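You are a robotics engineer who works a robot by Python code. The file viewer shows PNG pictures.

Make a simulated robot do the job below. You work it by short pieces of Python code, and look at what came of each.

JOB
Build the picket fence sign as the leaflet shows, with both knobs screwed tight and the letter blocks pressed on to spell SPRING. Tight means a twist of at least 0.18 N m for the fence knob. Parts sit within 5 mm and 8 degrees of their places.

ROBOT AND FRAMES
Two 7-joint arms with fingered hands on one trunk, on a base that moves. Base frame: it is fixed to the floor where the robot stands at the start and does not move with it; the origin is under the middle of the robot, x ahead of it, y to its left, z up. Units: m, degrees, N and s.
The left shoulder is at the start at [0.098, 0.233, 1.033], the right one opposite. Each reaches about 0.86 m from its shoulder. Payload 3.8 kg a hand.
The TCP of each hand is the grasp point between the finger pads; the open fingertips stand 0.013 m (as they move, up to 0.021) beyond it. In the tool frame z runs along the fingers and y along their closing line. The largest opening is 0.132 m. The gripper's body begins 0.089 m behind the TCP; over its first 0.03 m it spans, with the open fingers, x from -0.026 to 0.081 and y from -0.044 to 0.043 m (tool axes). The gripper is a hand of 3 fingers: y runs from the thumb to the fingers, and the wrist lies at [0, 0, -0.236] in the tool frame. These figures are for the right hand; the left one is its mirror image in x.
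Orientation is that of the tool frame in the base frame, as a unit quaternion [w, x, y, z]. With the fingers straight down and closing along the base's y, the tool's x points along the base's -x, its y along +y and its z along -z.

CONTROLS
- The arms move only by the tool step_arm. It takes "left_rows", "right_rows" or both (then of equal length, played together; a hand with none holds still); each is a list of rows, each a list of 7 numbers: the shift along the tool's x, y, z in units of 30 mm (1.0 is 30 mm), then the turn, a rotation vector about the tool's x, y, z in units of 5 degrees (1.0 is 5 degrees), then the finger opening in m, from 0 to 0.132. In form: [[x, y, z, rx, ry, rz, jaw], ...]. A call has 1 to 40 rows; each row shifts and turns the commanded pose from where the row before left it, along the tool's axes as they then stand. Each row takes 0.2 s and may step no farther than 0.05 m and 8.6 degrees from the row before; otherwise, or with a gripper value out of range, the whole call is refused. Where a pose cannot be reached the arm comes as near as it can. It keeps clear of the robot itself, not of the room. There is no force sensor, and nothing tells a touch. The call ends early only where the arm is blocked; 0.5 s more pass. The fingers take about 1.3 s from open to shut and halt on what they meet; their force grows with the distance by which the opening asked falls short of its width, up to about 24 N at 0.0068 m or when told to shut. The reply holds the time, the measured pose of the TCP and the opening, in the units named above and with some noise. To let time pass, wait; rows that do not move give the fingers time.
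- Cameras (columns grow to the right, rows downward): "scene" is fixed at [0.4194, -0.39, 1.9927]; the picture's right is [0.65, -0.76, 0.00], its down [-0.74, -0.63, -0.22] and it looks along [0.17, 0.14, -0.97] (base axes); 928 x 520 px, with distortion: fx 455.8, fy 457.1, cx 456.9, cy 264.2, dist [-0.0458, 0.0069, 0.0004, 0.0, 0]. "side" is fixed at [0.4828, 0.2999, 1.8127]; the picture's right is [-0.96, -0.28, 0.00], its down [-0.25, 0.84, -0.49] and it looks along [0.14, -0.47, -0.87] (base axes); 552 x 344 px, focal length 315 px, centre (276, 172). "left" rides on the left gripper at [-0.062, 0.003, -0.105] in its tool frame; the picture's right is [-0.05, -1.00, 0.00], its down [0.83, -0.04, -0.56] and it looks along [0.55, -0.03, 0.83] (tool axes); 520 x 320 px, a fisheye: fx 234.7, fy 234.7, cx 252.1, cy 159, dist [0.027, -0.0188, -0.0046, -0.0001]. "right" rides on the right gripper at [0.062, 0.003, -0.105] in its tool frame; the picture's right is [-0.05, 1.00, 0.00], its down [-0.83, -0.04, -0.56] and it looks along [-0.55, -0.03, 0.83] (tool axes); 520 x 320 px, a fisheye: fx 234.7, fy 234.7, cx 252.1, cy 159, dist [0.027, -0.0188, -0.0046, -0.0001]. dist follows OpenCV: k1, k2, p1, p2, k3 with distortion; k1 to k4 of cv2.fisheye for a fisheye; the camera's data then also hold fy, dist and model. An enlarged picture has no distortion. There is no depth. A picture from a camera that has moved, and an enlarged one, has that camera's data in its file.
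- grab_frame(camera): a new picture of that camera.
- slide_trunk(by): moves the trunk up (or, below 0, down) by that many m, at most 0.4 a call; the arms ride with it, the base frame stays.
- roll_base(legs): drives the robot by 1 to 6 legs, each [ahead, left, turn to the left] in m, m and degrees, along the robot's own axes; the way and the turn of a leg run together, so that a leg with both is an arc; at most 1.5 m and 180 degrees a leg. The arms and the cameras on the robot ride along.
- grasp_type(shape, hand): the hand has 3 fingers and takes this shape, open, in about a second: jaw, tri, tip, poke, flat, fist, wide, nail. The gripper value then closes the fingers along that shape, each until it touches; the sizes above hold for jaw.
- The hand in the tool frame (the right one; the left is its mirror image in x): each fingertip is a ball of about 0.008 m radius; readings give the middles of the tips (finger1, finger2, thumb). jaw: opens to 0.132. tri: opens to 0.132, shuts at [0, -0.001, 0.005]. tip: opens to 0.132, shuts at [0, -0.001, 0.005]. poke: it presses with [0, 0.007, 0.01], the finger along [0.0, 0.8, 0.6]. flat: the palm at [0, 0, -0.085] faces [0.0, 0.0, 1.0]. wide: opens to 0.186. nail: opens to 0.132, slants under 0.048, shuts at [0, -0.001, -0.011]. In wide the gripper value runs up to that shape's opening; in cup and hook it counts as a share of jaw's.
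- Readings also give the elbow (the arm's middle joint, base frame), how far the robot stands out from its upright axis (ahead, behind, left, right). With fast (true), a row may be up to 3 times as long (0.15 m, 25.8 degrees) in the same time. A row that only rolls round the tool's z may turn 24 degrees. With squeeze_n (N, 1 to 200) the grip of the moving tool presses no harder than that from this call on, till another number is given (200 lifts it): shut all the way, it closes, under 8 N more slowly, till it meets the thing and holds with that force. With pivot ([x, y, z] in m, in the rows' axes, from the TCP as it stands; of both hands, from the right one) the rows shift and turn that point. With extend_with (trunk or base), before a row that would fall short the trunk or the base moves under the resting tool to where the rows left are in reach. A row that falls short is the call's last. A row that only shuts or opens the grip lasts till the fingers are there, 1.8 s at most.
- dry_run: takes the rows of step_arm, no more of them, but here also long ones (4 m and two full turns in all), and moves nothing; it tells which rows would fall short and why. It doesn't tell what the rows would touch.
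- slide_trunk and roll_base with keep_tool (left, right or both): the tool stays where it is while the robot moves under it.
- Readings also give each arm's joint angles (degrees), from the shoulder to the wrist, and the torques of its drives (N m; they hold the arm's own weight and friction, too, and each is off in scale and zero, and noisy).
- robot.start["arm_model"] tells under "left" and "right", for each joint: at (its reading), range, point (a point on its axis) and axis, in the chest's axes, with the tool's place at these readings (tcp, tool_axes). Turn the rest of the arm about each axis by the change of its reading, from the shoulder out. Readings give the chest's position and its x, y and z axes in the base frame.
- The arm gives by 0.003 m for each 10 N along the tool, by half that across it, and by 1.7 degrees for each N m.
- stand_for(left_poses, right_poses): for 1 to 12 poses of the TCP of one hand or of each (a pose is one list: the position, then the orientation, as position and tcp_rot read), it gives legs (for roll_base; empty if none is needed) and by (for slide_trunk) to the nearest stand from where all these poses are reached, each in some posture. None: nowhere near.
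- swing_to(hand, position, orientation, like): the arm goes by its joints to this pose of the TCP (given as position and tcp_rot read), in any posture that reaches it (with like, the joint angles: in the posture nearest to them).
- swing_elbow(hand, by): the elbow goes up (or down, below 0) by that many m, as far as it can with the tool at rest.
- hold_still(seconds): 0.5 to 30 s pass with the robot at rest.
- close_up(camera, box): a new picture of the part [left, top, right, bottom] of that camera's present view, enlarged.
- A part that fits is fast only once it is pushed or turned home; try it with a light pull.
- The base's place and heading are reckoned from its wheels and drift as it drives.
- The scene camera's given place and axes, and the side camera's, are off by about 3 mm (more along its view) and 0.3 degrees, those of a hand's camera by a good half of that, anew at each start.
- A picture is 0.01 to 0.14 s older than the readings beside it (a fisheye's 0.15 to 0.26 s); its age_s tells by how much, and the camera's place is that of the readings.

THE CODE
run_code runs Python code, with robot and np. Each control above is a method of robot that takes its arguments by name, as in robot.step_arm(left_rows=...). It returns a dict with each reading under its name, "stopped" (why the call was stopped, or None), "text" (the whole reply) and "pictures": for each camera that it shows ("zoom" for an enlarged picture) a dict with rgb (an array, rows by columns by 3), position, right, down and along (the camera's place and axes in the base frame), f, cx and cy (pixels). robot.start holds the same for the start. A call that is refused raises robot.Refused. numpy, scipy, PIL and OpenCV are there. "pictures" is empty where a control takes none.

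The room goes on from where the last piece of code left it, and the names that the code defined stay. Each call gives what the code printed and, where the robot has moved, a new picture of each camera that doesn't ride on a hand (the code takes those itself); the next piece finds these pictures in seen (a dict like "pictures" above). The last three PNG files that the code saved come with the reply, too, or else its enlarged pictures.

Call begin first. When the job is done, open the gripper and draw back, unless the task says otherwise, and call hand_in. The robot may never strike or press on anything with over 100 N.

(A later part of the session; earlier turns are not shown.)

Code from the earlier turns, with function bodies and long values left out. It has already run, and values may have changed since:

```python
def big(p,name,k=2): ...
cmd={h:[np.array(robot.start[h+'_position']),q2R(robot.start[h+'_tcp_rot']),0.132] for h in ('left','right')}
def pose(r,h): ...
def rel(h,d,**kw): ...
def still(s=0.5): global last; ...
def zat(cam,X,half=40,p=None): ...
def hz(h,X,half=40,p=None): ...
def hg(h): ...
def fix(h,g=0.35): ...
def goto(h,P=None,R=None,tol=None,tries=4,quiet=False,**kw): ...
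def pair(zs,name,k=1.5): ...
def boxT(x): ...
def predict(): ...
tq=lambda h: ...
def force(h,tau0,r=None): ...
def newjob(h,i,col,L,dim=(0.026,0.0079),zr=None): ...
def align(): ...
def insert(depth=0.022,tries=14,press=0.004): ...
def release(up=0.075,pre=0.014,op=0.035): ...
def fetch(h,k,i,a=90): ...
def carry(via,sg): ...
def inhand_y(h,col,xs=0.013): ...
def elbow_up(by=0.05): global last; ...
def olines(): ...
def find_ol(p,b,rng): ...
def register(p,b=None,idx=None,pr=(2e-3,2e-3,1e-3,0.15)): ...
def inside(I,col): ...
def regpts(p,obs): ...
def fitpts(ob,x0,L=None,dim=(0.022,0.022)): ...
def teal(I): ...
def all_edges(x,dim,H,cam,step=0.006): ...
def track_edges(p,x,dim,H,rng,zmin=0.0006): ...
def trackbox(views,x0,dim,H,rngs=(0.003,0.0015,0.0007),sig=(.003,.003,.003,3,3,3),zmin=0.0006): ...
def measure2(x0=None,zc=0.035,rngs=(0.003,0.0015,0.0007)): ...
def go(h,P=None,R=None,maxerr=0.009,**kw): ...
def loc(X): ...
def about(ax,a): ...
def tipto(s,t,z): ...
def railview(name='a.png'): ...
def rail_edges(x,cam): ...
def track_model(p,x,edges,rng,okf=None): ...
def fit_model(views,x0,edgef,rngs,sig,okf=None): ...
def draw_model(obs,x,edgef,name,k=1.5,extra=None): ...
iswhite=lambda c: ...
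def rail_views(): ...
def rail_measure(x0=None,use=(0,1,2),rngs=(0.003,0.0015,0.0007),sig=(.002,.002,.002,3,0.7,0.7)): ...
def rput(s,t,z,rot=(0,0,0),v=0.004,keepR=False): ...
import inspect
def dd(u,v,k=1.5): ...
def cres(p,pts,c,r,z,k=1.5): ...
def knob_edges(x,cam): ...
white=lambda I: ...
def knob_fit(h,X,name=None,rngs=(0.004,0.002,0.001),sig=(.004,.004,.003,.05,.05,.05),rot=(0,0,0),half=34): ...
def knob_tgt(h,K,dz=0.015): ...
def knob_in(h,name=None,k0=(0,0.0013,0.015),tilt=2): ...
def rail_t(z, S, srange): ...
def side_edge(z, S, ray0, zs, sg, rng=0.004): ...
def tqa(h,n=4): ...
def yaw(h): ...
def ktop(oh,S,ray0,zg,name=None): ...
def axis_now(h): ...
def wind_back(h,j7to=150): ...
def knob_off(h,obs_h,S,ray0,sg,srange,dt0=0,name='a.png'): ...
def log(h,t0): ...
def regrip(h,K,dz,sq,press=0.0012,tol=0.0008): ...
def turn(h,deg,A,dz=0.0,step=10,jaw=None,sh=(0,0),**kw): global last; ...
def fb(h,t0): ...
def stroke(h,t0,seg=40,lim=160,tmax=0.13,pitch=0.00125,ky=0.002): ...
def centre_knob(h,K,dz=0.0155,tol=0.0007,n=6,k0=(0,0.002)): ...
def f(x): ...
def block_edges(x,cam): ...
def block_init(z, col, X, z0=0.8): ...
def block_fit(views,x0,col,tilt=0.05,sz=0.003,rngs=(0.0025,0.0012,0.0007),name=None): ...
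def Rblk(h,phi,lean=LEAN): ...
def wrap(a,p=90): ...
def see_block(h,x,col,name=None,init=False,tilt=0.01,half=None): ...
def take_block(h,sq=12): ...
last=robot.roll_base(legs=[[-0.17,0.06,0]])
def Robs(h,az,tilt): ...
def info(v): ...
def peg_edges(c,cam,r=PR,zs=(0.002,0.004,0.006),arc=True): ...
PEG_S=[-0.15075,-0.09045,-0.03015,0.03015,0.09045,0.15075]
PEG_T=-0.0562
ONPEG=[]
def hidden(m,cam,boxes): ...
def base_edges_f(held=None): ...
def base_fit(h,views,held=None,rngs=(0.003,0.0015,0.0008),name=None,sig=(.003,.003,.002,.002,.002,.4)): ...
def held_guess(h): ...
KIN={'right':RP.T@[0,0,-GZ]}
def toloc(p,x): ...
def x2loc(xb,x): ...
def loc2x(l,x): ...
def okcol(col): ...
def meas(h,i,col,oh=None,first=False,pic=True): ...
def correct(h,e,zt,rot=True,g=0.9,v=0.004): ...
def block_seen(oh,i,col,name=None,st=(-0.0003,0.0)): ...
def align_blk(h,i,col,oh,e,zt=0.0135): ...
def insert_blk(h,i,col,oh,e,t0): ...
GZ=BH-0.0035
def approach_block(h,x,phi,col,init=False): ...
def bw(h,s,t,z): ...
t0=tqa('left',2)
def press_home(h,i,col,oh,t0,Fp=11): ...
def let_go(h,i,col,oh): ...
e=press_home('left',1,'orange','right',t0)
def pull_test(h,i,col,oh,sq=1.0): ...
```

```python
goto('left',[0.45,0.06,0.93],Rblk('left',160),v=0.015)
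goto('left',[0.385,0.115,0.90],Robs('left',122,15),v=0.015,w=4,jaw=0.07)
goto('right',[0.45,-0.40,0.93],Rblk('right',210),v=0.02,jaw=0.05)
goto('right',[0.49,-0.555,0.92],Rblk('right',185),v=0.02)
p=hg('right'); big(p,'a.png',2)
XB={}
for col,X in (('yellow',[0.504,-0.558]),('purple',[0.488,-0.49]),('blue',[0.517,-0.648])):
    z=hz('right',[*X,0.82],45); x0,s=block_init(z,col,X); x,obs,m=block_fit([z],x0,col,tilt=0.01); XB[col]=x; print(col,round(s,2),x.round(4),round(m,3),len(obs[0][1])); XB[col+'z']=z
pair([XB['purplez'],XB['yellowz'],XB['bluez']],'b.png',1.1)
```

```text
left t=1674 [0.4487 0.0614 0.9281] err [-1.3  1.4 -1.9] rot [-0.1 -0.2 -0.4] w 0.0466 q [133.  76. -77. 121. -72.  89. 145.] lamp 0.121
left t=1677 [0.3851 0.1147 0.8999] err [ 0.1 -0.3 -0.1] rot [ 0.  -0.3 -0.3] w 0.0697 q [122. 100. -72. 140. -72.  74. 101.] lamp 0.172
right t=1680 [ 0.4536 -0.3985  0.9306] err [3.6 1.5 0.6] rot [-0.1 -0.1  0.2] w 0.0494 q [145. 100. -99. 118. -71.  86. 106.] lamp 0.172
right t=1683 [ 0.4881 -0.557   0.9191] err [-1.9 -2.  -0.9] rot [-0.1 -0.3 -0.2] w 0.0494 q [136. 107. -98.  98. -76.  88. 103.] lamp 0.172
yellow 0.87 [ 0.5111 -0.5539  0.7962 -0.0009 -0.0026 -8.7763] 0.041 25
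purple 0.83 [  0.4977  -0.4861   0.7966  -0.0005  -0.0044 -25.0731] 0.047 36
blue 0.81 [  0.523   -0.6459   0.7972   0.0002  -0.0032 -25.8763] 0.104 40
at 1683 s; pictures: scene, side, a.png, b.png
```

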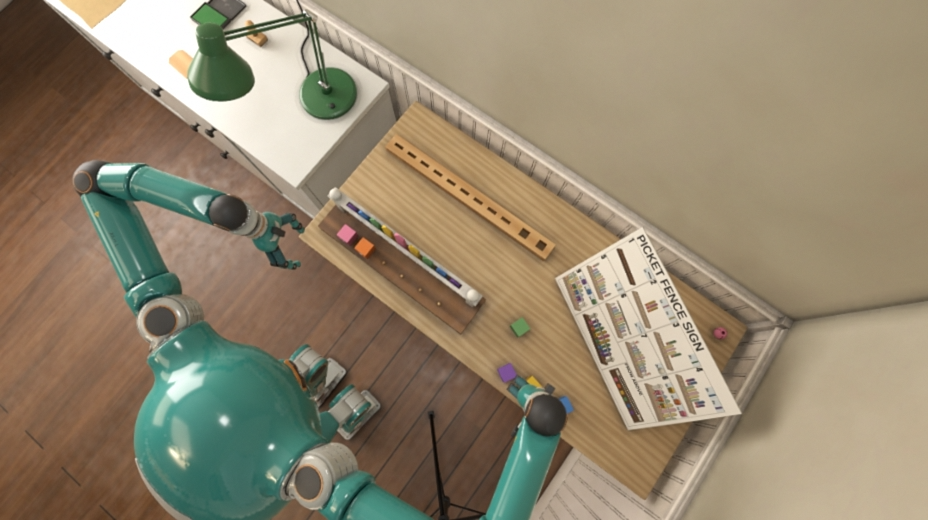

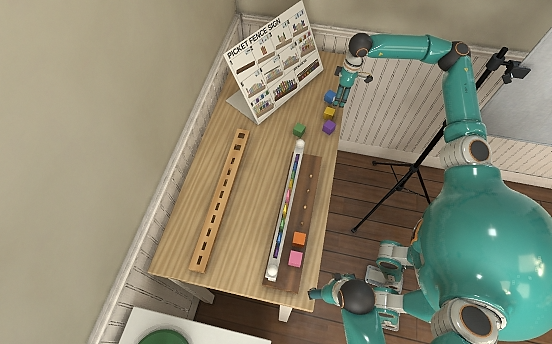

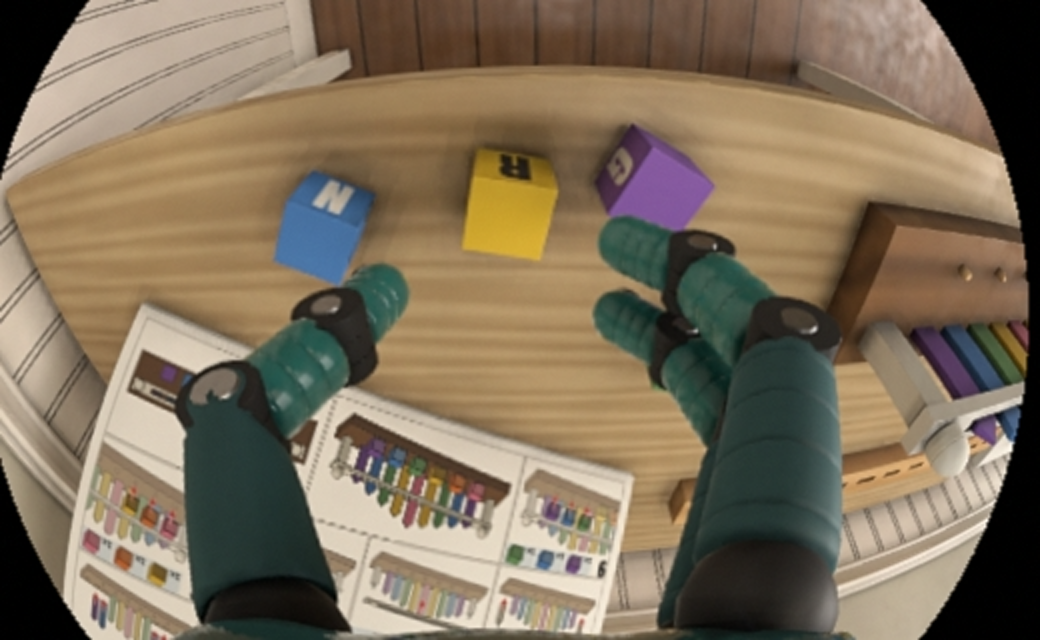

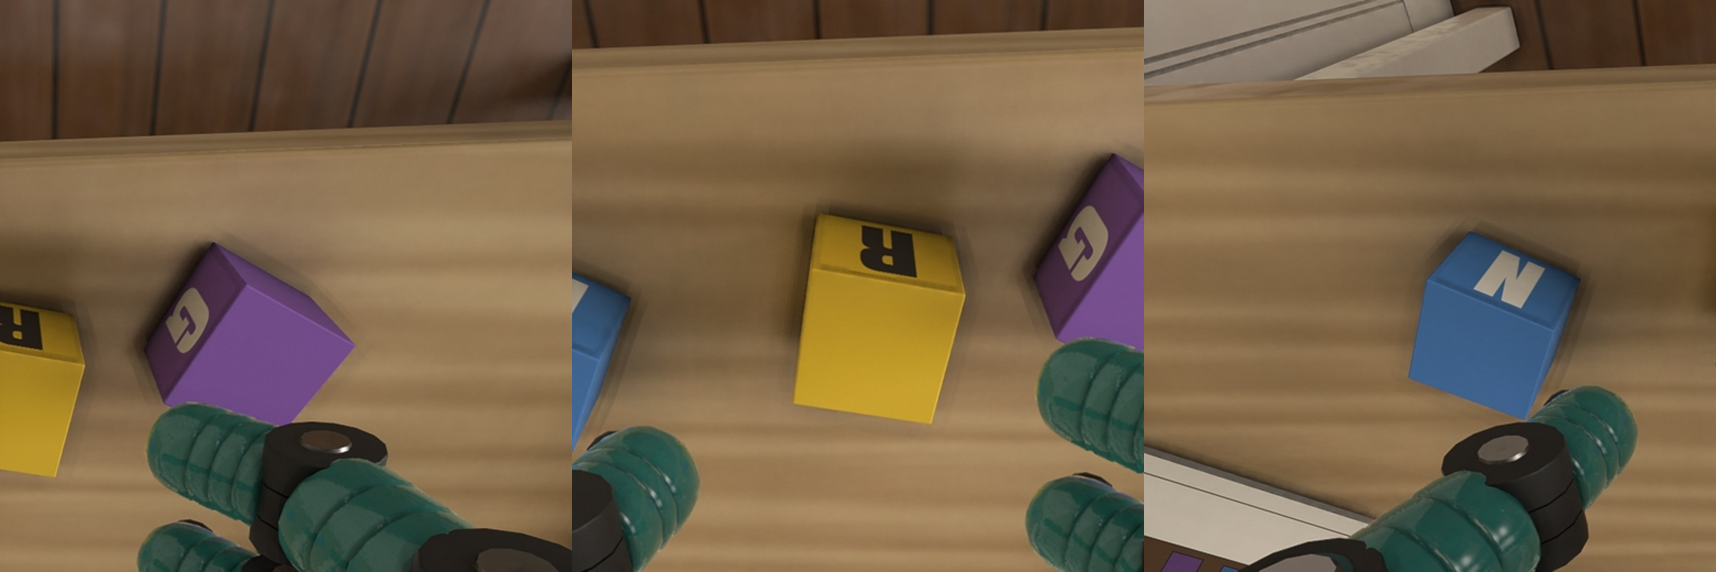

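```python
def approach_block(h,x,phi,col,init=False,jaw=0.058):
    goto(h,np.array(x[:3])+[0,0,0.085],Rblk(h,phi),jaw=jaw,v=0.02,w=7)
    x=see_block(h,x,col,init=init); phi+=wrap(x[5]-phi)
    goto(h,x[:3]+[0,0,0.058],Rblk(h,phi),v=0.008)
    for i in range(5):
        x=see_block(h,x,col); phi+=wrap(x[5]-phi); P,R=pose(last,h); e=x[:3]+[0,0,0.056]-P
        if np.linalg.norm(e[:2])<0.0013 or jaw>0.05: break
        go(h,cmd[h][0]+e*0.6,quiet=True); still(0.5)
    go(h,cmd[h][0]+e*[.6,.6,1]+[0,0,GZ+0.001-0.056],Rblk(h,phi),v=0.005,quiet=True); still(0.5)
    for i in range(8):
        x=see_block(h,x,col,'a.png'); P,R=pose(last,h); e=x[:3]+[0,0,GZ]-P; k=R.T@e; print('  off',(k*1e3).round(1),'yaw',round(wrap(x[5]-phi),1))
        if (abs(k[0])<0.0013 and abs(k[1])<0.002 and abs(k[2])<0.0013) or i==7: break
        go(h,cmd[h][0]+e*0.6,quiet=True); still(0.5)
    return x,phi
BW=0.0361; BH=0.036
xy,phiy=approach_block('right',XB['yellow']*[1,1,0,1,1,1]+[0,0,0.799,0,0,0],171.2,'yellow',jaw=0.044)
```

```text
right t=1684 [ 0.5096 -0.5539  0.8822] err [-1.5  0.  -1.8] rot [-0.1  0.   0.2] w 0.0479 q [ 132.  103. -100.   96.  -78.   82.  118.] lamp 0.172
 block [ 0.5079 -0.5531  0.7982 -0.0011 -0.0065 -8.7973] res 0.088 n 35
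right t=1686 [ 0.5076 -0.5546  0.8545] err [-0.3 -1.5 -1.7] rot [-0.1 -0.1  0.3] w 0.0479 q [ 129.  104. -101.   98.  -78.   78.  118.] lamp 0.172
 block [ 0.5109 -0.5536  0.7981 -0.0015 -0.009  -9.0489] res 0.057 n 35
 block [ 0.5088 -0.5531  0.7983 -0.002  -0.0116 -9.174 ] res 0.074 n 35
 block [ 0.5092 -0.5531  0.7985 -0.0022 -0.0143 -8.9132] res 0.051 n 35
  off [-2.   0.4  3. ] yaw 0.3
 block [ 0.5089 -0.5527  0.7995 -0.0021 -0.017  -8.8366] res 0.073 n 35
  off [-0.9  0.2  0.5] yaw 0.3
at 1690 s; pictures: scene, side, a.png
```

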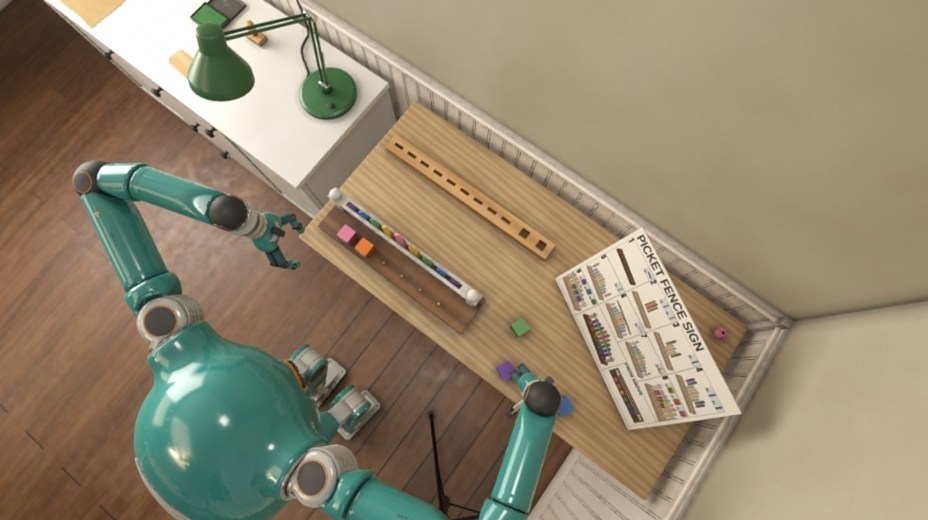

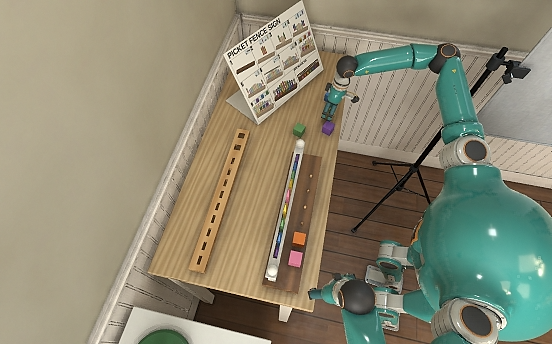

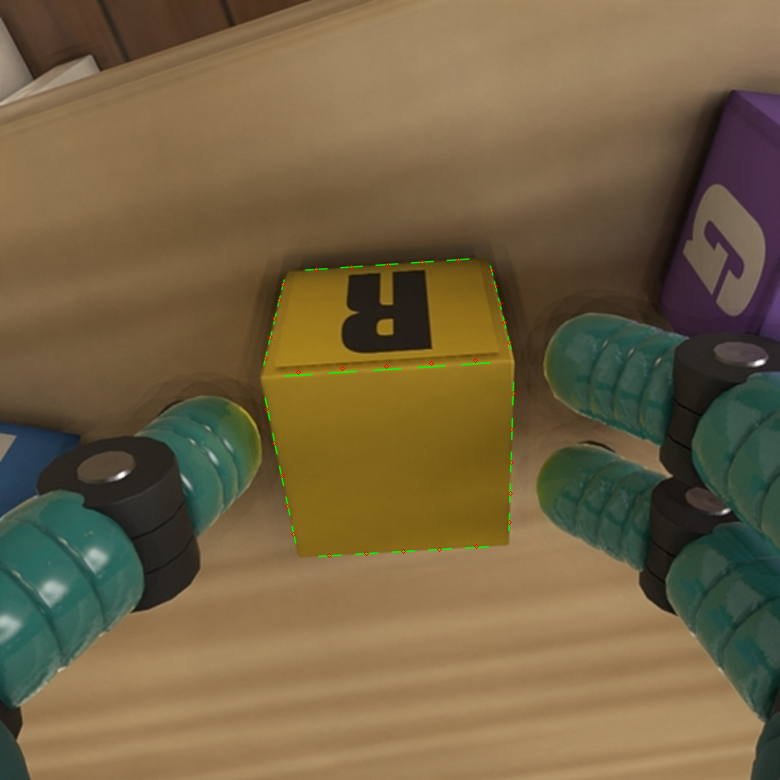

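```python
take_block('right',sq=16); KIN['right']=Rblk('right',phiy).T@[0,0,-GZ]
goto('right',cmd['right'][0]*[1,1,0]+[0,0,0.935],v=0.012)
RP=Rblk('right',183.3)
goto('right',bw('right',0.27,PEG_T-0.012,0.10),RP,v=0.02)
goto('right',bw('right',PEG_S[2]+0.01,PEG_T-0.006,0.10),RP,v=0.02)
goto('right',bw('right',PEG_S[2]+0.005,PEG_T,GZ+0.035),RP,v=0.008)
e=meas('right',2,'yellow','left',first=True)
```

```text
w 0.0357 0.0357 [-0.1  0.1  1.5] [[0.0117, 0.0255, 0.0038], [-0.012, 0.0239, 0.0042], [-0.0005, -0.0228, 0.003]]
right t=1701 [ 0.5096 -0.5517  0.9339] err [-1.5  1.5 -1.1] rot [0.4 0.3 0.1] w 0.0357 q [133. 103. -92.  93. -76.  91. 117.] lamp 0.172
right t=1704 [ 0.5068 -0.3684  0.9333] err [-0.1 -2.1  1.2] rot [ 0.2  0.  -0.3] w 0.0354 q [141.  88. -95. 108. -73.  87. 135.] lamp 0.174
right t=1708 [ 0.4962 -0.0766  0.9314] err [-1.8 -0.3 -0.7] rot [0.  0.  0.1] w 0.0354 q [145.  44. -91.  94. -69.  82. 165.] lamp 0.174
right t=1710 [ 0.5039 -0.0707  0.9003] err [0.2 0.3 0.5] rot [0.  0.  0.1] w 0.0354 q [142.  42. -92.  94. -72.  80. 165.] lamp 0.174
 own   [ 5.4  2.6 37.3  1.  -0.3 -0.9] n 35 48 res 0.03 0.04
 both  [ 5.3  2.2 37.8  1.1 -0.  -0.7] n [35, 26] 62 res 0.10 0.06
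at 1709 s; pictures: scene, side, b.png, a.png, c.png
```

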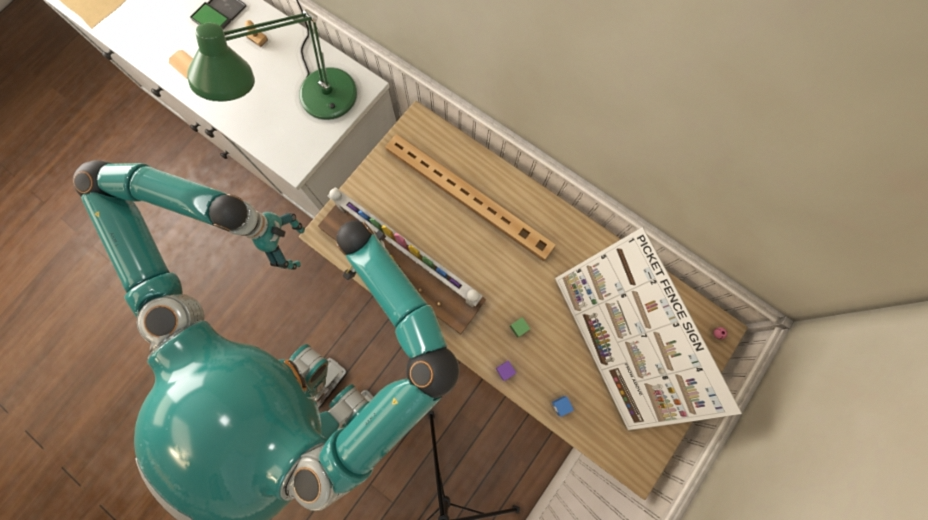

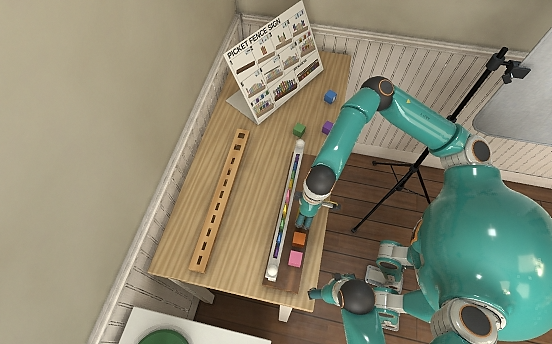

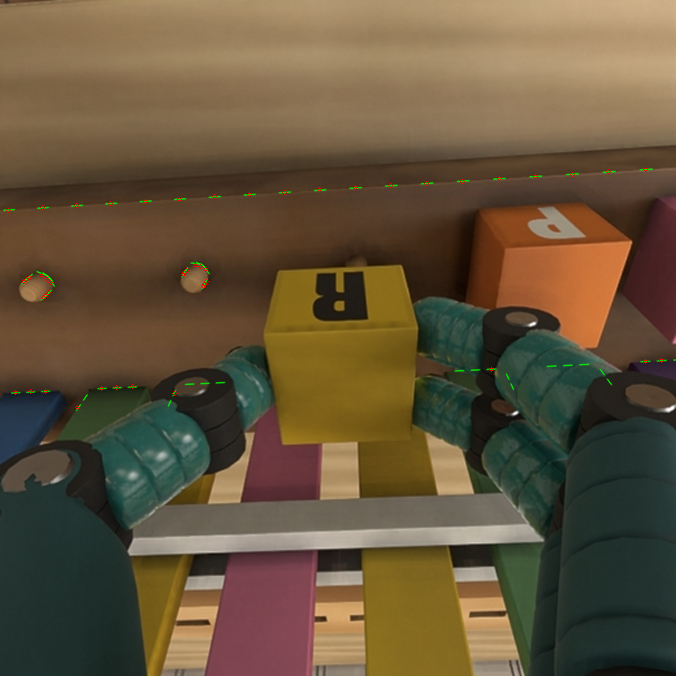

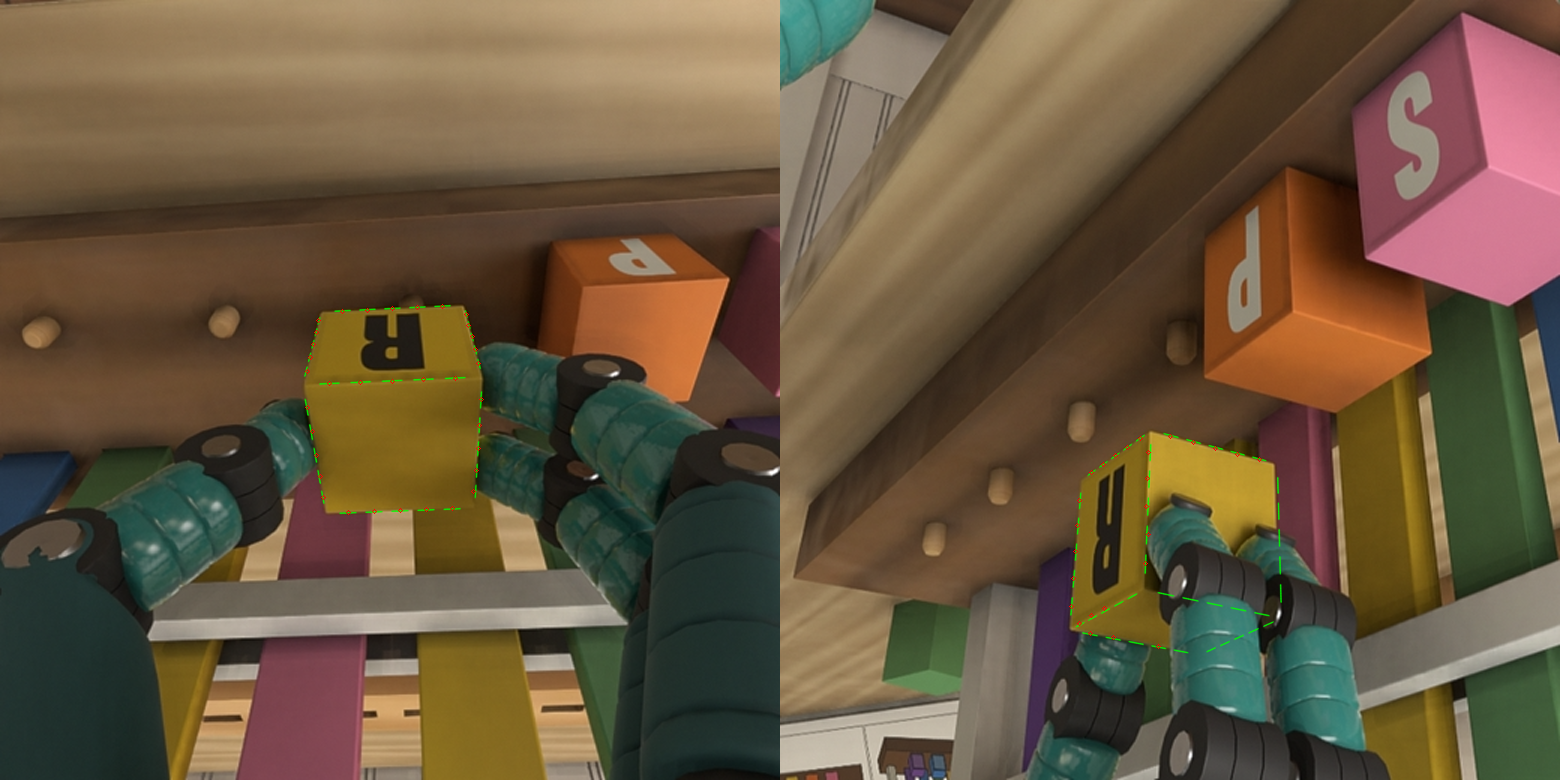

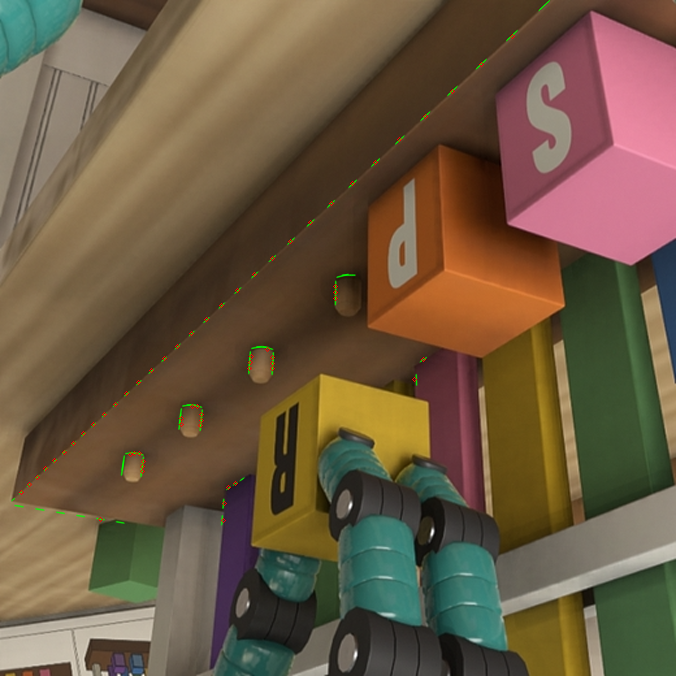

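```python
_be=block_edges
def block_edges_occ(i):
    def f(x,cam):
        o,R=boxT(x); boxes=[(np.array([PEG_S[k],PEG_T,0]),np.eye(3)) for k in ONPEG if k!=i]
        return [(m,d) for m,d in _be(x,cam) if not hidden(o+R@m,cam,boxes)]
    return f
src=inspect.getsource(meas).replace("toloc(zo_,x3)],l,block_edges,","toloc(zo_,x3)],l,block_edges_occ(i),").replace("draw_model(o4,l2,block_edges,","draw_model(o4,l2,block_edges_occ(i),"); exec(src)
src=inspect.getsource(block_seen).replace("block_edges","block_edges_occ(i)"); exec(src)
correct('right',e,0.02); e=meas('right',2,'yellow','left',pic=False)
e=align_blk('right',2,'yellow','left',e); t0=tqa('right',2); print(last['right_joint angles'])
e=insert_blk('right',2,'yellow','left',e,t0)
e=meas('right',2,'yellow','left'); big(zat('side',bw('right',PEG_S[2],-0.03,0.1),35),'b.png',1.3)
```

```text
own   [ 0.3  1.5 20.3  0.3 -0.3 -0.3] n 35 32 res 0.03 0.03
 both  [ 0.3  1.  21.6  0.6 -0.1 -0. ] n [34, 23] 60 res 0.09 0.05
 own   [ 1.1  1.7  8.3  0.4 -0.4 -0.3] n 35 29 res 0.03 0.05
 both  [ 1.1  1.7  8.3  0.4 -0.4 -0.4] n [35, 3] 60 res 0.04 0.06
 own   [-1.1 -0.3 16.6  0.3 -0.3 -0.3] n 35 30 res 0.04 0.03
 both  [-0.9 -0.9 18.1  0.7 -0.2 -0.5] n [32, 24] 59 res 0.07 0.05
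 own   [ 2.   1.2  8.5  0.3 -0.3 -0.3] n 35 28 res 0.03 0.02
 both  [ 2.   1.1  8.5  0.3 -0.2 -0.2] n [35, 4] 57 res 0.04 0.06
 own   [-0.6 -0.7 17.   0.4 -0.4 -0.4] n 35 31 res 0.04 0.01
 both  [-0.6 -1.3 18.7  0.8 -0.9 -0.1] n [29, 25] 61 res 0.09 0.07
 own   [ 0.1  1.3  9.1 -0.7  0.2 -0.4] n 35 28 res 0.03 0.04
 both  [ 0.2  0.  10.1 -1.6  0.3  0.3] n [29, 10] 52 res 0.09 0.05
[140.1, 41.2, -93.7, 93.5, -71.9, 77.0, 164.6]
F [-0.   0.5 -0.5] cz 0.8721 0.035
 own   [-0.3  1.   5.9 -0.6 -0.  -0.5] n 35 26 res 0.03 0.03
 both  [-0.4  0.8  6.1 -0.7  0.1 -0.1] n [35, 7] 59 res 0.04 0.07
F [ 0.2  1.1 -1.8] cz 0.8703 0.035
 own   [-0.2  0.7  6.3 -0.6 -0.1 -0.3] n 35 30 res 0.03 0.04
 both  [-0.2  0.6  6.3 -0.7 -0.2 -0.4] n [35, 8] 57 res 0.03 0.07
F [-0.3  3.1  0.2] cz 0.8685 0.035
 own   [ 0.3  1.2  3.3 -0.4 -0.6 -0.4] n 35 28 res 0.03 0.04
 both  [ 0.2  1.   3.5 -0.6 -0.5 -0.1] n [35, 8] 59 res 0.05 0.06
F [-0.1  1.5 -0.5] cz 0.8667 0.035
 own   [ 0.1  0.9  2.7 -0.5 -0.3 -0.3] n 35 30 res 0.03 0.06
 both  [ 0.   0.7  2.9 -0.6 -0.2 -0.1] n [35, 11] 59 res 0.04 0.08
F [ 0.1  0.5 -1.9] cz 0.8649 0.035
 own   [-0.4  0.2  2.4 -0.6  0.1 -0.2] n 35 26 res 0.04 0.04
 both  [-0.1 -0.1  3.4 -0.3 -0.1 -0.7] n [34, 21] 59 res 0.08 0.08
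F [ 0.2  0.6 -4.3] cz 0.8631 0.035
 own   [ 0.1  0.8  0.1 -0.5  0.2 -0.4] n 34 27 res 0.04 0.05
 both  [ 0.1  0.8  0.1 -0.5  0.2 -0.3] n [35, 10] 62 res 0.05 0.05
 own   [ 0.1  0.8  0.3 -0.5  0.2 -0.4] n 34 27 res 0.04 0.05
 both  [ 0.1  0.7  0.3 -0.4  0.2 -0.3] n [34, 12] 61 res 0.05 0.05
at 1725 s; pictures: scene, side, a.png, c.png, b.png
```

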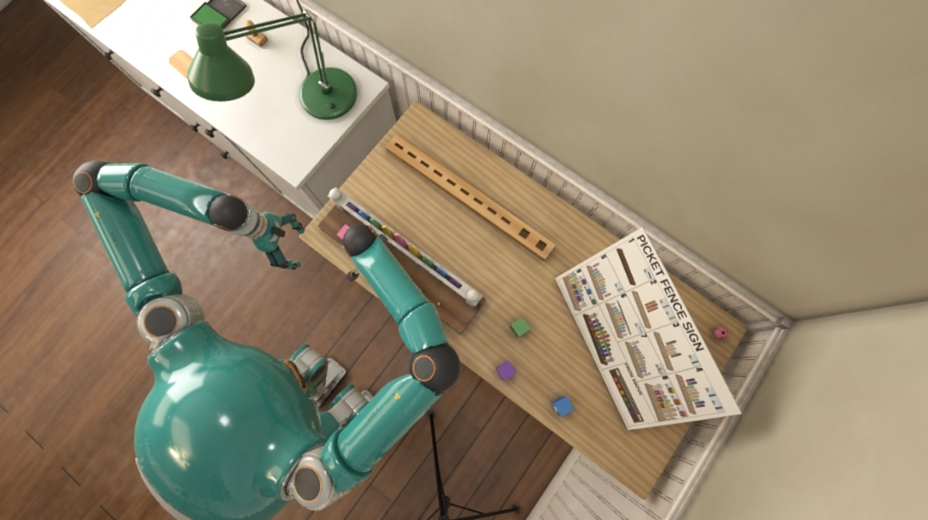

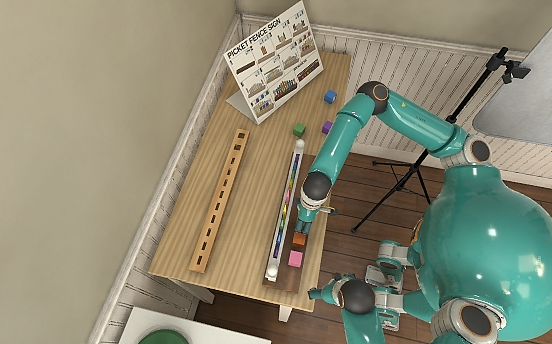

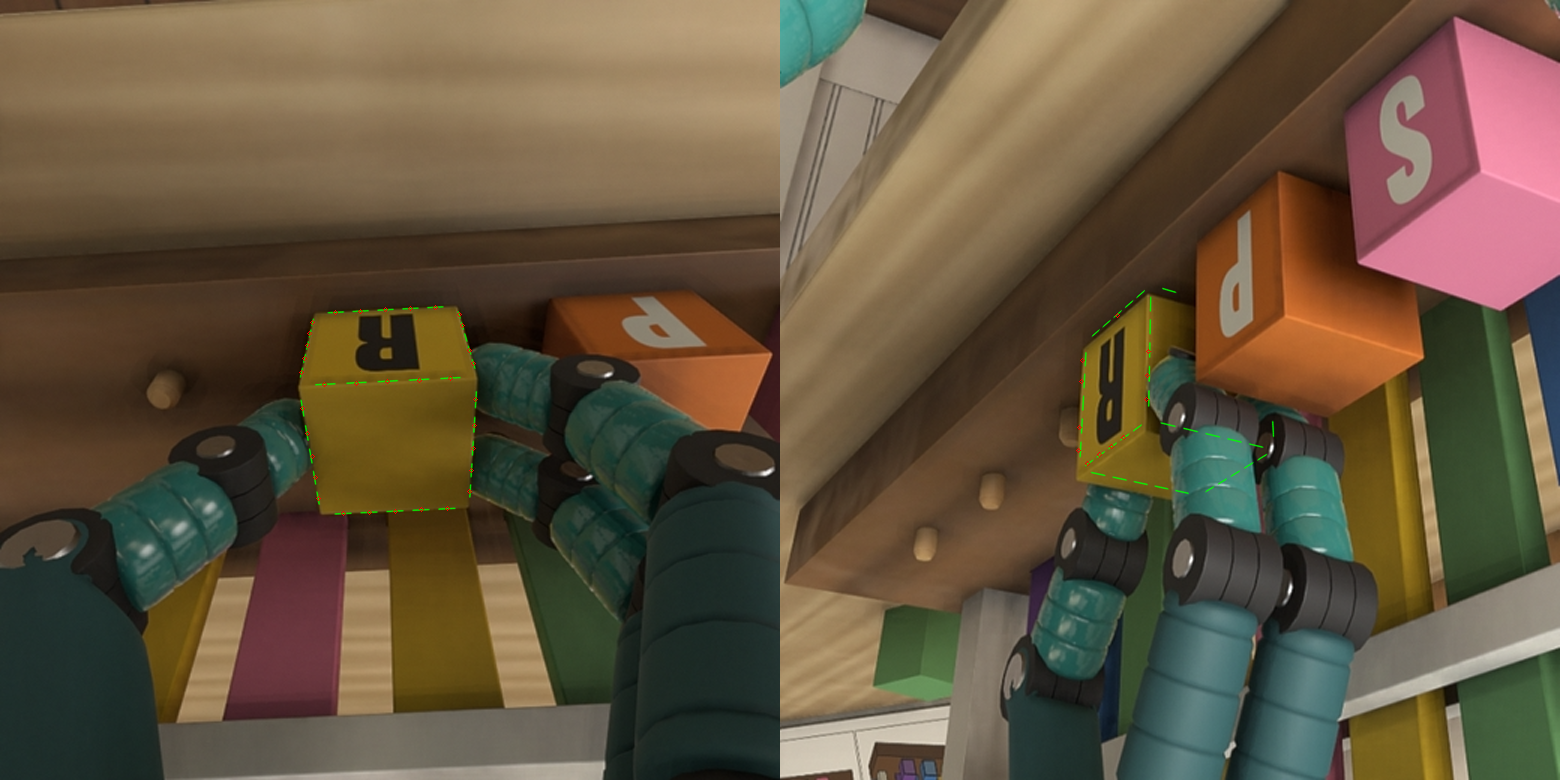

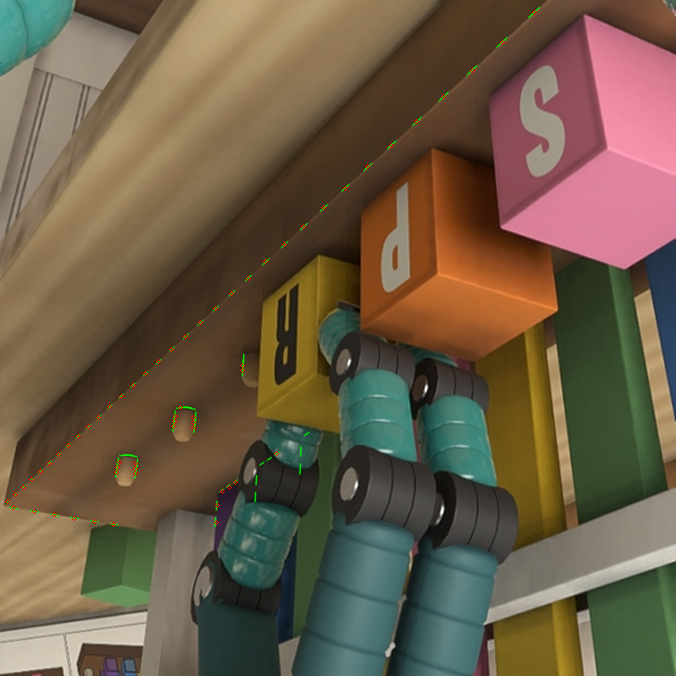

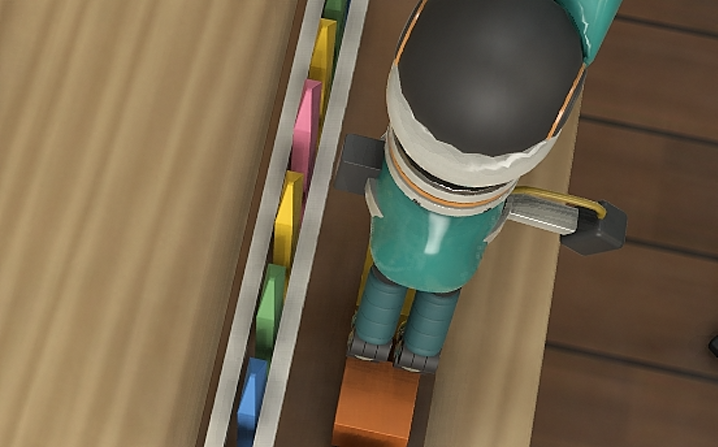

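```python
e=press_home('right',2,'yellow','left',t0,Fp=12)
block_seen('left',2,'yellow','b.png',st=(0,0))
if pull_test('right',2,'yellow','left',sq=1.1): let_go('right',2,'yellow','left')
```

```text
pressed [  3.9   1.6 -15.4] 0.0351
 own   [-0.   0.8 -0.1 -0.8  0.4 -0.1] n 35 31 res 0.04 0.05
 both  [ 0.1  0.1  2.1 -0.5  0.9 -0.7] n [23, 22] 60 res 0.09 0.05
eased [ 0.5 -0.2 -4.3]
open 0.0387 [ 0.5026 -0.0654  0.8651] [ 0.3  1.5 -4.3]
 seen [ 0.  -0.   2.4  0.   0.   0.7] 22 0.18
 seen [ 0.  -0.   2.6  0.   0.   0.6] 23 0.18
w 0.0355 [ 0.1 -1.5 -0.3]
[-1.3 -0.7  2.8] [ 0.5015 -0.0665  0.8657] 0.0344
 seen [ 0.  -0.   2.   0.   0.   1.7] 24 0.27
[ 0.1 -2.4  3.4] [ 0.5014 -0.0659  0.8681] 0.0337
 seen [-0.   0.   3.2 -0.  -0.   0.6] 23 0.14
[-0.2 -2.7  4. ] [ 0.5023 -0.0668  0.8678] 0.0342
 seen [ 0.  -0.   4.2  0.   0.   1.5] 23 0.32
LOOSE mean pull 3.4
at 1742 s; pictures: scene, side, b.png
```

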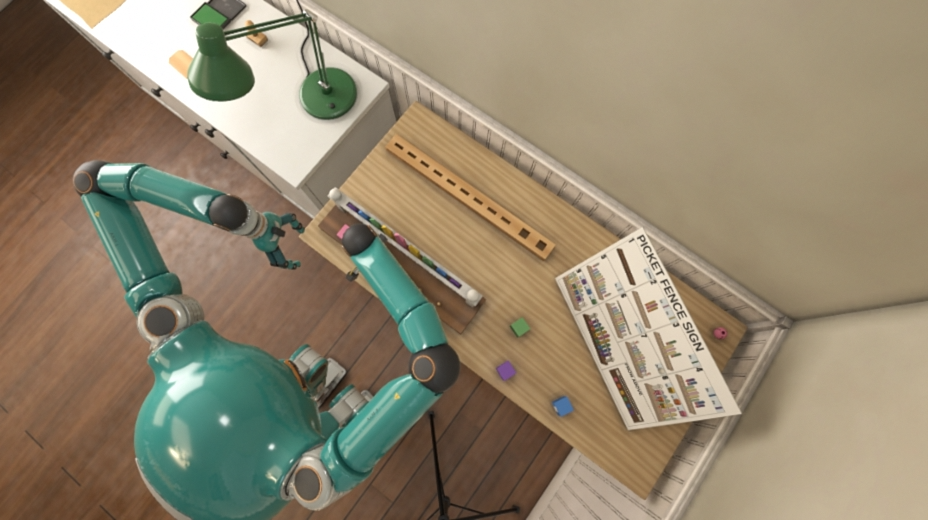

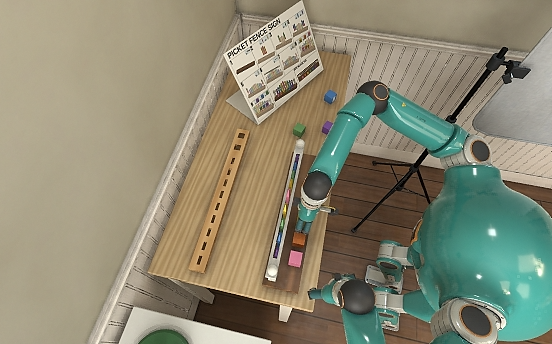

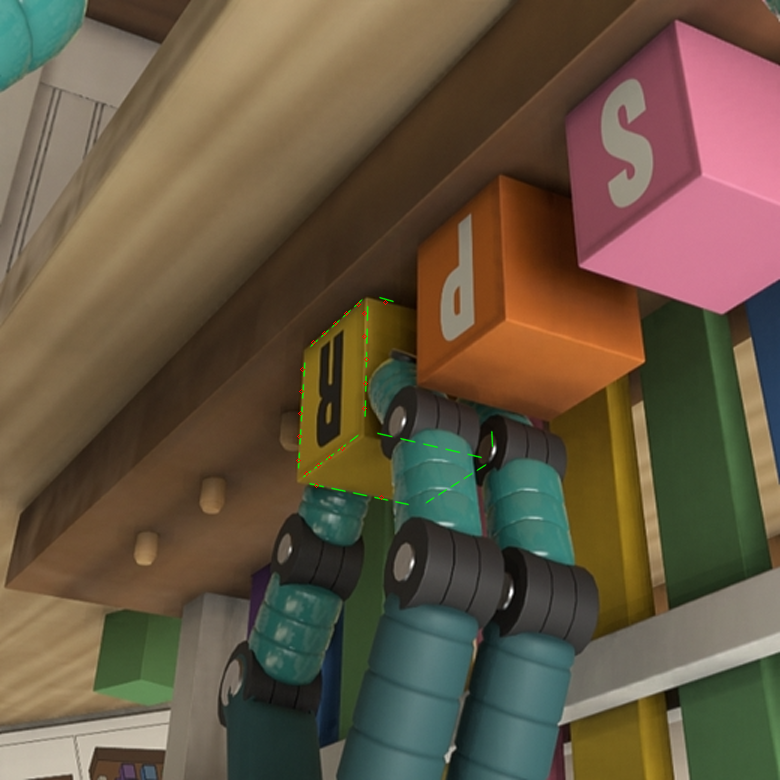

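```python
go('right',jaw=0.0395,quiet=True); still(0.8); block_seen('left',2,'yellow',st=(0,0))
rel('right',[0,0,0.012],v=0.004,quiet=True); go('right',jaw=0.046,quiet=True); still(0.5); fix('right',0.7)
goto('right',cmd['right'][0]+[0,0,0.018],v=0.008)
l=block_seen('left',2,'yellow','a.png',st=(0,0)); l=block_seen('left',1,'orange',st=(0,0)); l=block_seen('left',0,'pink',st=(0,0))
def top_press(h,i,col,oh,Fp=10):
    Rp=Rblk(h,183.3,3); goto(h,bw(h,PEG_S[i],PEG_T,BH+0.028),Rp,v=0.008); go(h,jaw=0.004,quiet=True); still(0.5)
    goto(h,bw(h,PEG_S[i],PEG_T,BH+0.020),v=0.004); t0=tqa(h,2)
    for it in range(14):
        rel(h,[0,0,-0.0015],quiet=True,maxerr=0.014); still(0.5); F=force(h,t0)
        if F[2]<-1.5: print('F',F.round(1),pose(last,h)[0],end=''); block_seen(oh,i,col,st=(0,0))
        if F[2]<-Fp: break
    z=hz(oh,bw(oh,PEG_S[i],PEG_T,0.025),35); big(z,'b.png',1.5)
    rel(h,[0,0,0.02],v=0.005,quiet=True,maxerr=0.014); still(0.5); fix(h); return block_seen(oh,i,col,st=(0,0))
l=top_press('right',2,'yellow','left')
```

```text
seen [ 0.  -0.   1.1  0.   0.   1.3] 22 0.25
right t=1747 [ 0.5006 -0.0662  0.8978] err [-0.3  1.3 -0.5] rot [ 0.  0. -0.] w 0.0451 q [142.  42. -92.  93. -70.  79. 164.] lamp 0.172
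 seen [ 0.  -0.   0.3  0.   0.   2.1] 31 0.24
 seen [ 0.  -0.   0.9  0.   0.   2.6] 30 0.23
 seen [-0.   0.   0.6  0.   0.  -0. ] 44 0.21
right t=1748 [ 0.4996 -0.063   0.8974] err [-0.1  0.2  1.7] rot [-0.1 -0.1  0.1] w 0.0452 q [142.  40. -92.  91. -69.  81. 164.] lamp 0.172
right t=1752 [ 0.5005 -0.0624  0.889 ] err [0.8 0.8 1.3] rot [-0.1 -0.1  0.1] w 0.0052 q [141.  40. -93.  91. -70.  80. 164.] lamp 0.172
F [-0.1 -0.7 -1.5] [ 0.4988 -0.0635  0.8835] seen [ 0.  -0.   0.4  0.   0.   2.7] 22 0.17
F [-0.9 -2.  -4.4] [ 0.4994 -0.0637  0.8828] seen [ 0.  -0.   0.8  0.   0.   1.8] 28 0.26
F [-0.1 -0.6 -7.5] [ 0.4994 -0.0633  0.8831] seen [ 0.  -0.   0.8  0.   0.   1.7] 28 0.23
F [  0.8   0.8 -12. ] [ 0.4994 -0.0633  0.8826] seen [ 0.  -0.   0.8  0.   0.   1.9] 28 0.25
 seen [ 0.  -0.   0.8  0.   0.   2. ] 33 0.28
at 1761 s; pictures: scene, side, a.png, b.png
```

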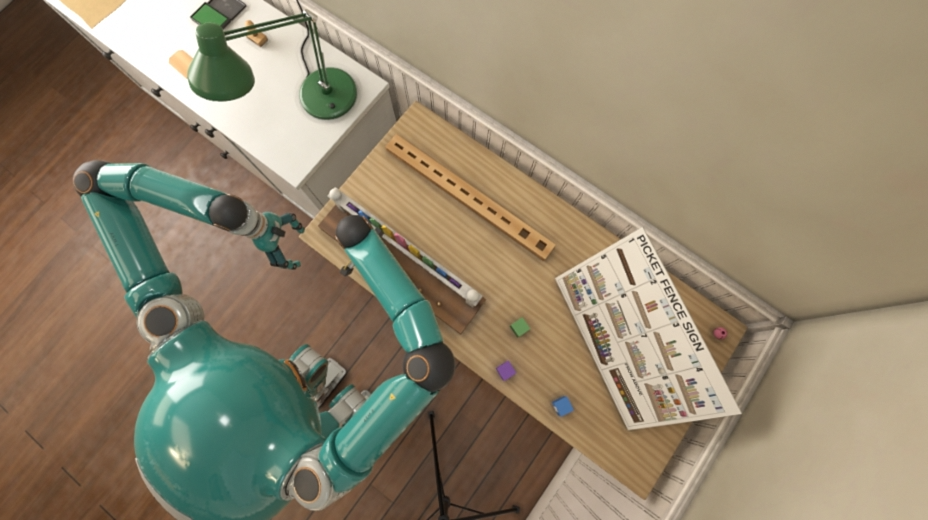

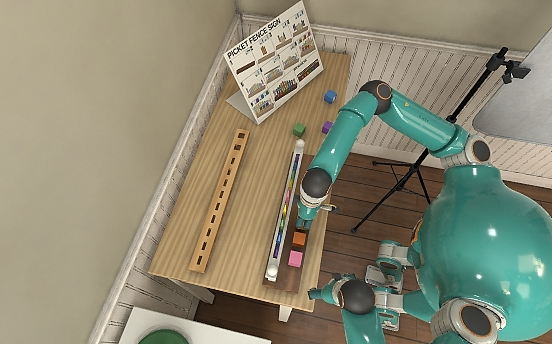

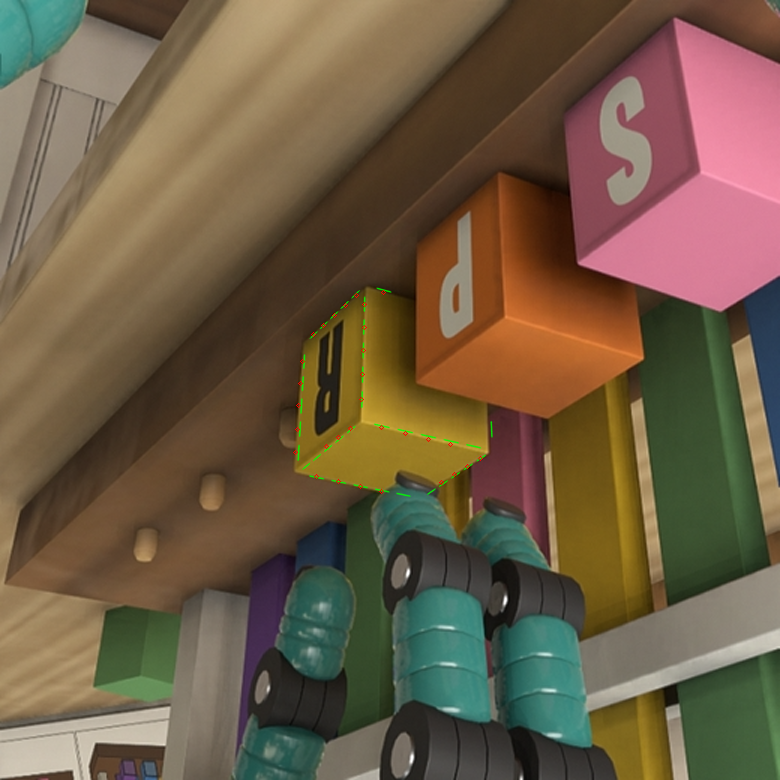

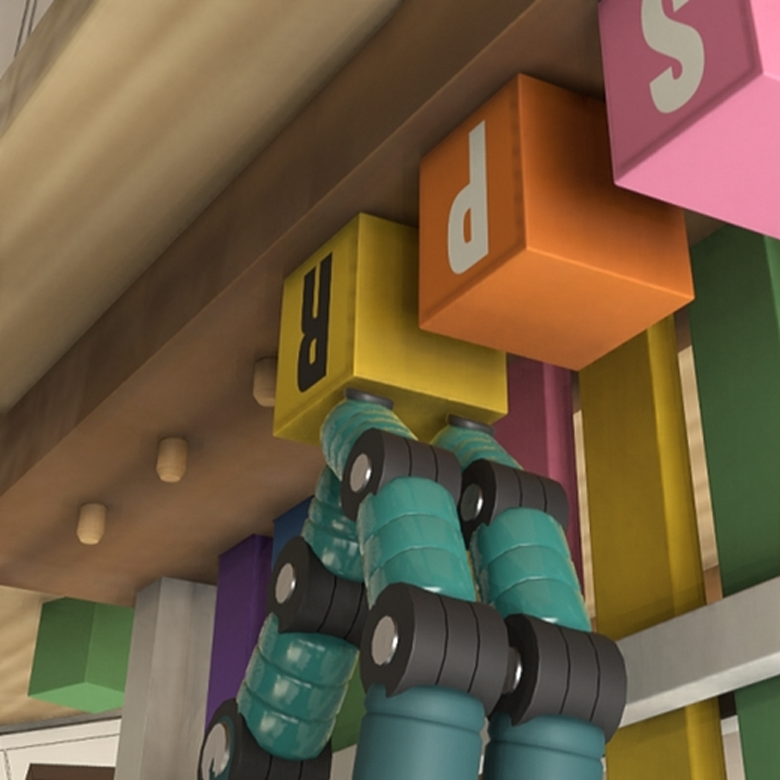

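```python
def test_block(h,i,col,oh,sq=1.2):
    Rp=Rblk(h,183.3); goto(h,bw(h,PEG_S[i],PEG_T,BH+0.024),Rp,jaw=0.047,v=0.008,quiet=True); go(h,jaw=0.040,quiet=True); still(0.5)
    on=i in ONPEG
    if on: ONPEG.remove(i)
    x=np.r_[bw(h,PEG_S[i],PEG_T,0.0005),0,0,3.3]
    for it in range(5):
        x=see_block(h,x,col); P,R=pose(last,h); e=x[:3]+[0,0,BH+0.017]-P
        if np.linalg.norm(e[:2])<0.0013 and abs(e[2])<0.004: break
        go(h,cmd[h][0]+e*[.6,.6,.8],quiet=True); still(0.5)
    t0=tqa(h,2); go(h,cmd[h][0]+e*[.5,.5,1]+[0,0,-0.016],v=0.004,quiet=True); still(0.5)
    for it in range(4):
        x=see_block(h,x,col); P,R=pose(last,h); e=x[:3]+[0,0,BH-0.0005]-P; F=force(h,t0); print('  off',(e*1e3).round(1),F.round(1),last[h+'_gripper_width'])
        if F[2]<-1.5: rel(h,[0,0,0.0012],quiet=True); still(0.5); continue
        if abs(e[2])<0.001: break
        go(h,cmd[h][0]+e*0.6,quiet=True); still(0.5)
    l0=block_seen(oh,i,col,st=(0,0)); t1=tqa(h,3); go(h,jaw=0.0,squeeze_n=sq,quiet=True); still(1.0); ok=True; Fs=[]
    for it in range(2):
        rel(h,[0,0,0.0018],quiet=True); ta=tqa(h,3); F=force(h,t1+tq(h)-ta); Fs.append(F[2]); print(F.round(1),pose(last,h)[0],last[h+'_gripper_width'],end=''); l=block_seen(oh,i,col,st=(0,0))
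        if l[2]-l0[2]>0.001: ok=False; break
    print(col,'FAST' if ok else 'LOOSE','pull',np.round(Fs,1))
    if ok: let_go(h,i,col,oh)
    return ok
if test_block('right',2,'yellow','left'): test_block('right',1,'orange','left')
print(ONPEG)
```

```text
block [ 0.5009 -0.0647  0.8315  0.0005 -0.0034  3.4075] res 0.035 n 35
 block [ 0.502  -0.065   0.8305  0.0005 -0.0066  3.5173] res 0.048 n 35
 block [ 0.5005 -0.0646  0.8317  0.0008 -0.01    3.4938] res 0.031 n 35
 block [ 0.5004 -0.0655  0.8297  0.0011 -0.0134  3.5976] res 0.028 n 35
 block [ 0.5003 -0.0657  0.83    0.0015 -0.0163  3.4351] res 0.049 n 35
  off [-0.5 -0.  -1. ] [ 0.5  2.2 -8.2] 0.0393
 block [ 0.5007 -0.065   0.8306  0.0016 -0.0192  3.5304] res 0.051 n 35
  off [-1.4  1.4 -1. ] [ 0.9  3.9 -5.1] 0.0393
 block [ 0.5015 -0.0654  0.8307  0.0019 -0.0217  3.4073] res 0.053 n 35
  off [-0.7  0.6 -2.9] [-0.   4.8 -2.9] 0.0401
 block [ 0.5024 -0.0646  0.8314  0.0024 -0.0246  3.5184] res 0.050 n 35
  off [ 1.1  2.1 -2.2] [-0.7  4.8 -0. ] 0.0395
 seen [ 0.  -0.   1.3  0.   0.   0.5] 26 0.16
[-1.1 -5.9  4. ] [ 0.5009 -0.0636  0.8672] 0.0323 seen [ 0.  -0.   1.1  0.   0.   0.6] 24 0.14
[-0.5 -4.5  6.2] [ 0.5026 -0.0632  0.8705] 0.034 seen [ 0.  -0.   1.2  0.   0.   1.1] 25 0.16
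yellow FAST pull [4.  6.2]
right t=1786 [ 0.4982 -0.0653  0.9114] err [-1.3 -2.2  0.4] rot [ 0.  -0.1  0. ] w 0.0477 q [144.  42. -92.  94. -70.  80. 166.] lamp 0.174
 seen [ 0.  -0.   0.8  0.   0.   1.7] 34 0.24
 block [ 0.4969 -0.0064  0.8301  0.0003 -0.0034  3.4911] res 0.030 n 35
 block [ 0.4976 -0.0049  0.8303  0.0007 -0.0067  3.5497] res 0.029 n 35
 block [ 0.4972 -0.0052  0.832   0.0012 -0.0093  3.4646] res 0.073 n 34
  off [ 0.7  1.7 -0.8] [-0.4  0.6 -2.7] 0.0388
 block [ 0.4961 -0.0045  0.8313  0.0016 -0.0119  3.6062] res 0.067 n 34
  off [-0.   2.3 -1.7] [-1.   2.1  0. ] 0.0391
 block [ 0.4962 -0.005   0.8316  0.0017 -0.0146  3.5412] res 0.074 n 35
  off [ 0.5  0.9 -1.5] [ 0.9  4.5 -2. ] 0.0387
 block [ 0.4967 -0.0055  0.8304  0.0023 -0.0172  3.3878] res 0.090 n 35
  off [ 0.9  0.3 -2.7] [-0.5  6.6 -1.5] 0.0389
 seen [ 0.  -0.   1.5  0.   0.   2.9] 21 0.25
[-1.3 -7.3  2.3] [ 0.4949 -0.0044  0.8689] 0.0325 seen [ 0.  -0.   1.4  0.   0.   2.6] 20 0.21
[-1.7 -6.2  4.6] [ 0.4954 -0.0029  0.8692] 0.0324 seen [ 0.  -0.   1.2  0.  -0.   2. ] 20 0.29
orange FAST pull [2.3 4.6]
right t=1812 [ 0.4933 -0.0026  0.9096] err [-1.   1.  -0.2] rot [0.1 0.  0. ] w 0.0455 q [144.  31. -91.  84. -70.  81. 167.] lamp 0.173
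 seen [ 0.  -0.   1.4  0.   0.   2.9] 25 0.24
[0, 2, 1]
at 1812 s; pictures: scene, side, a.png
```

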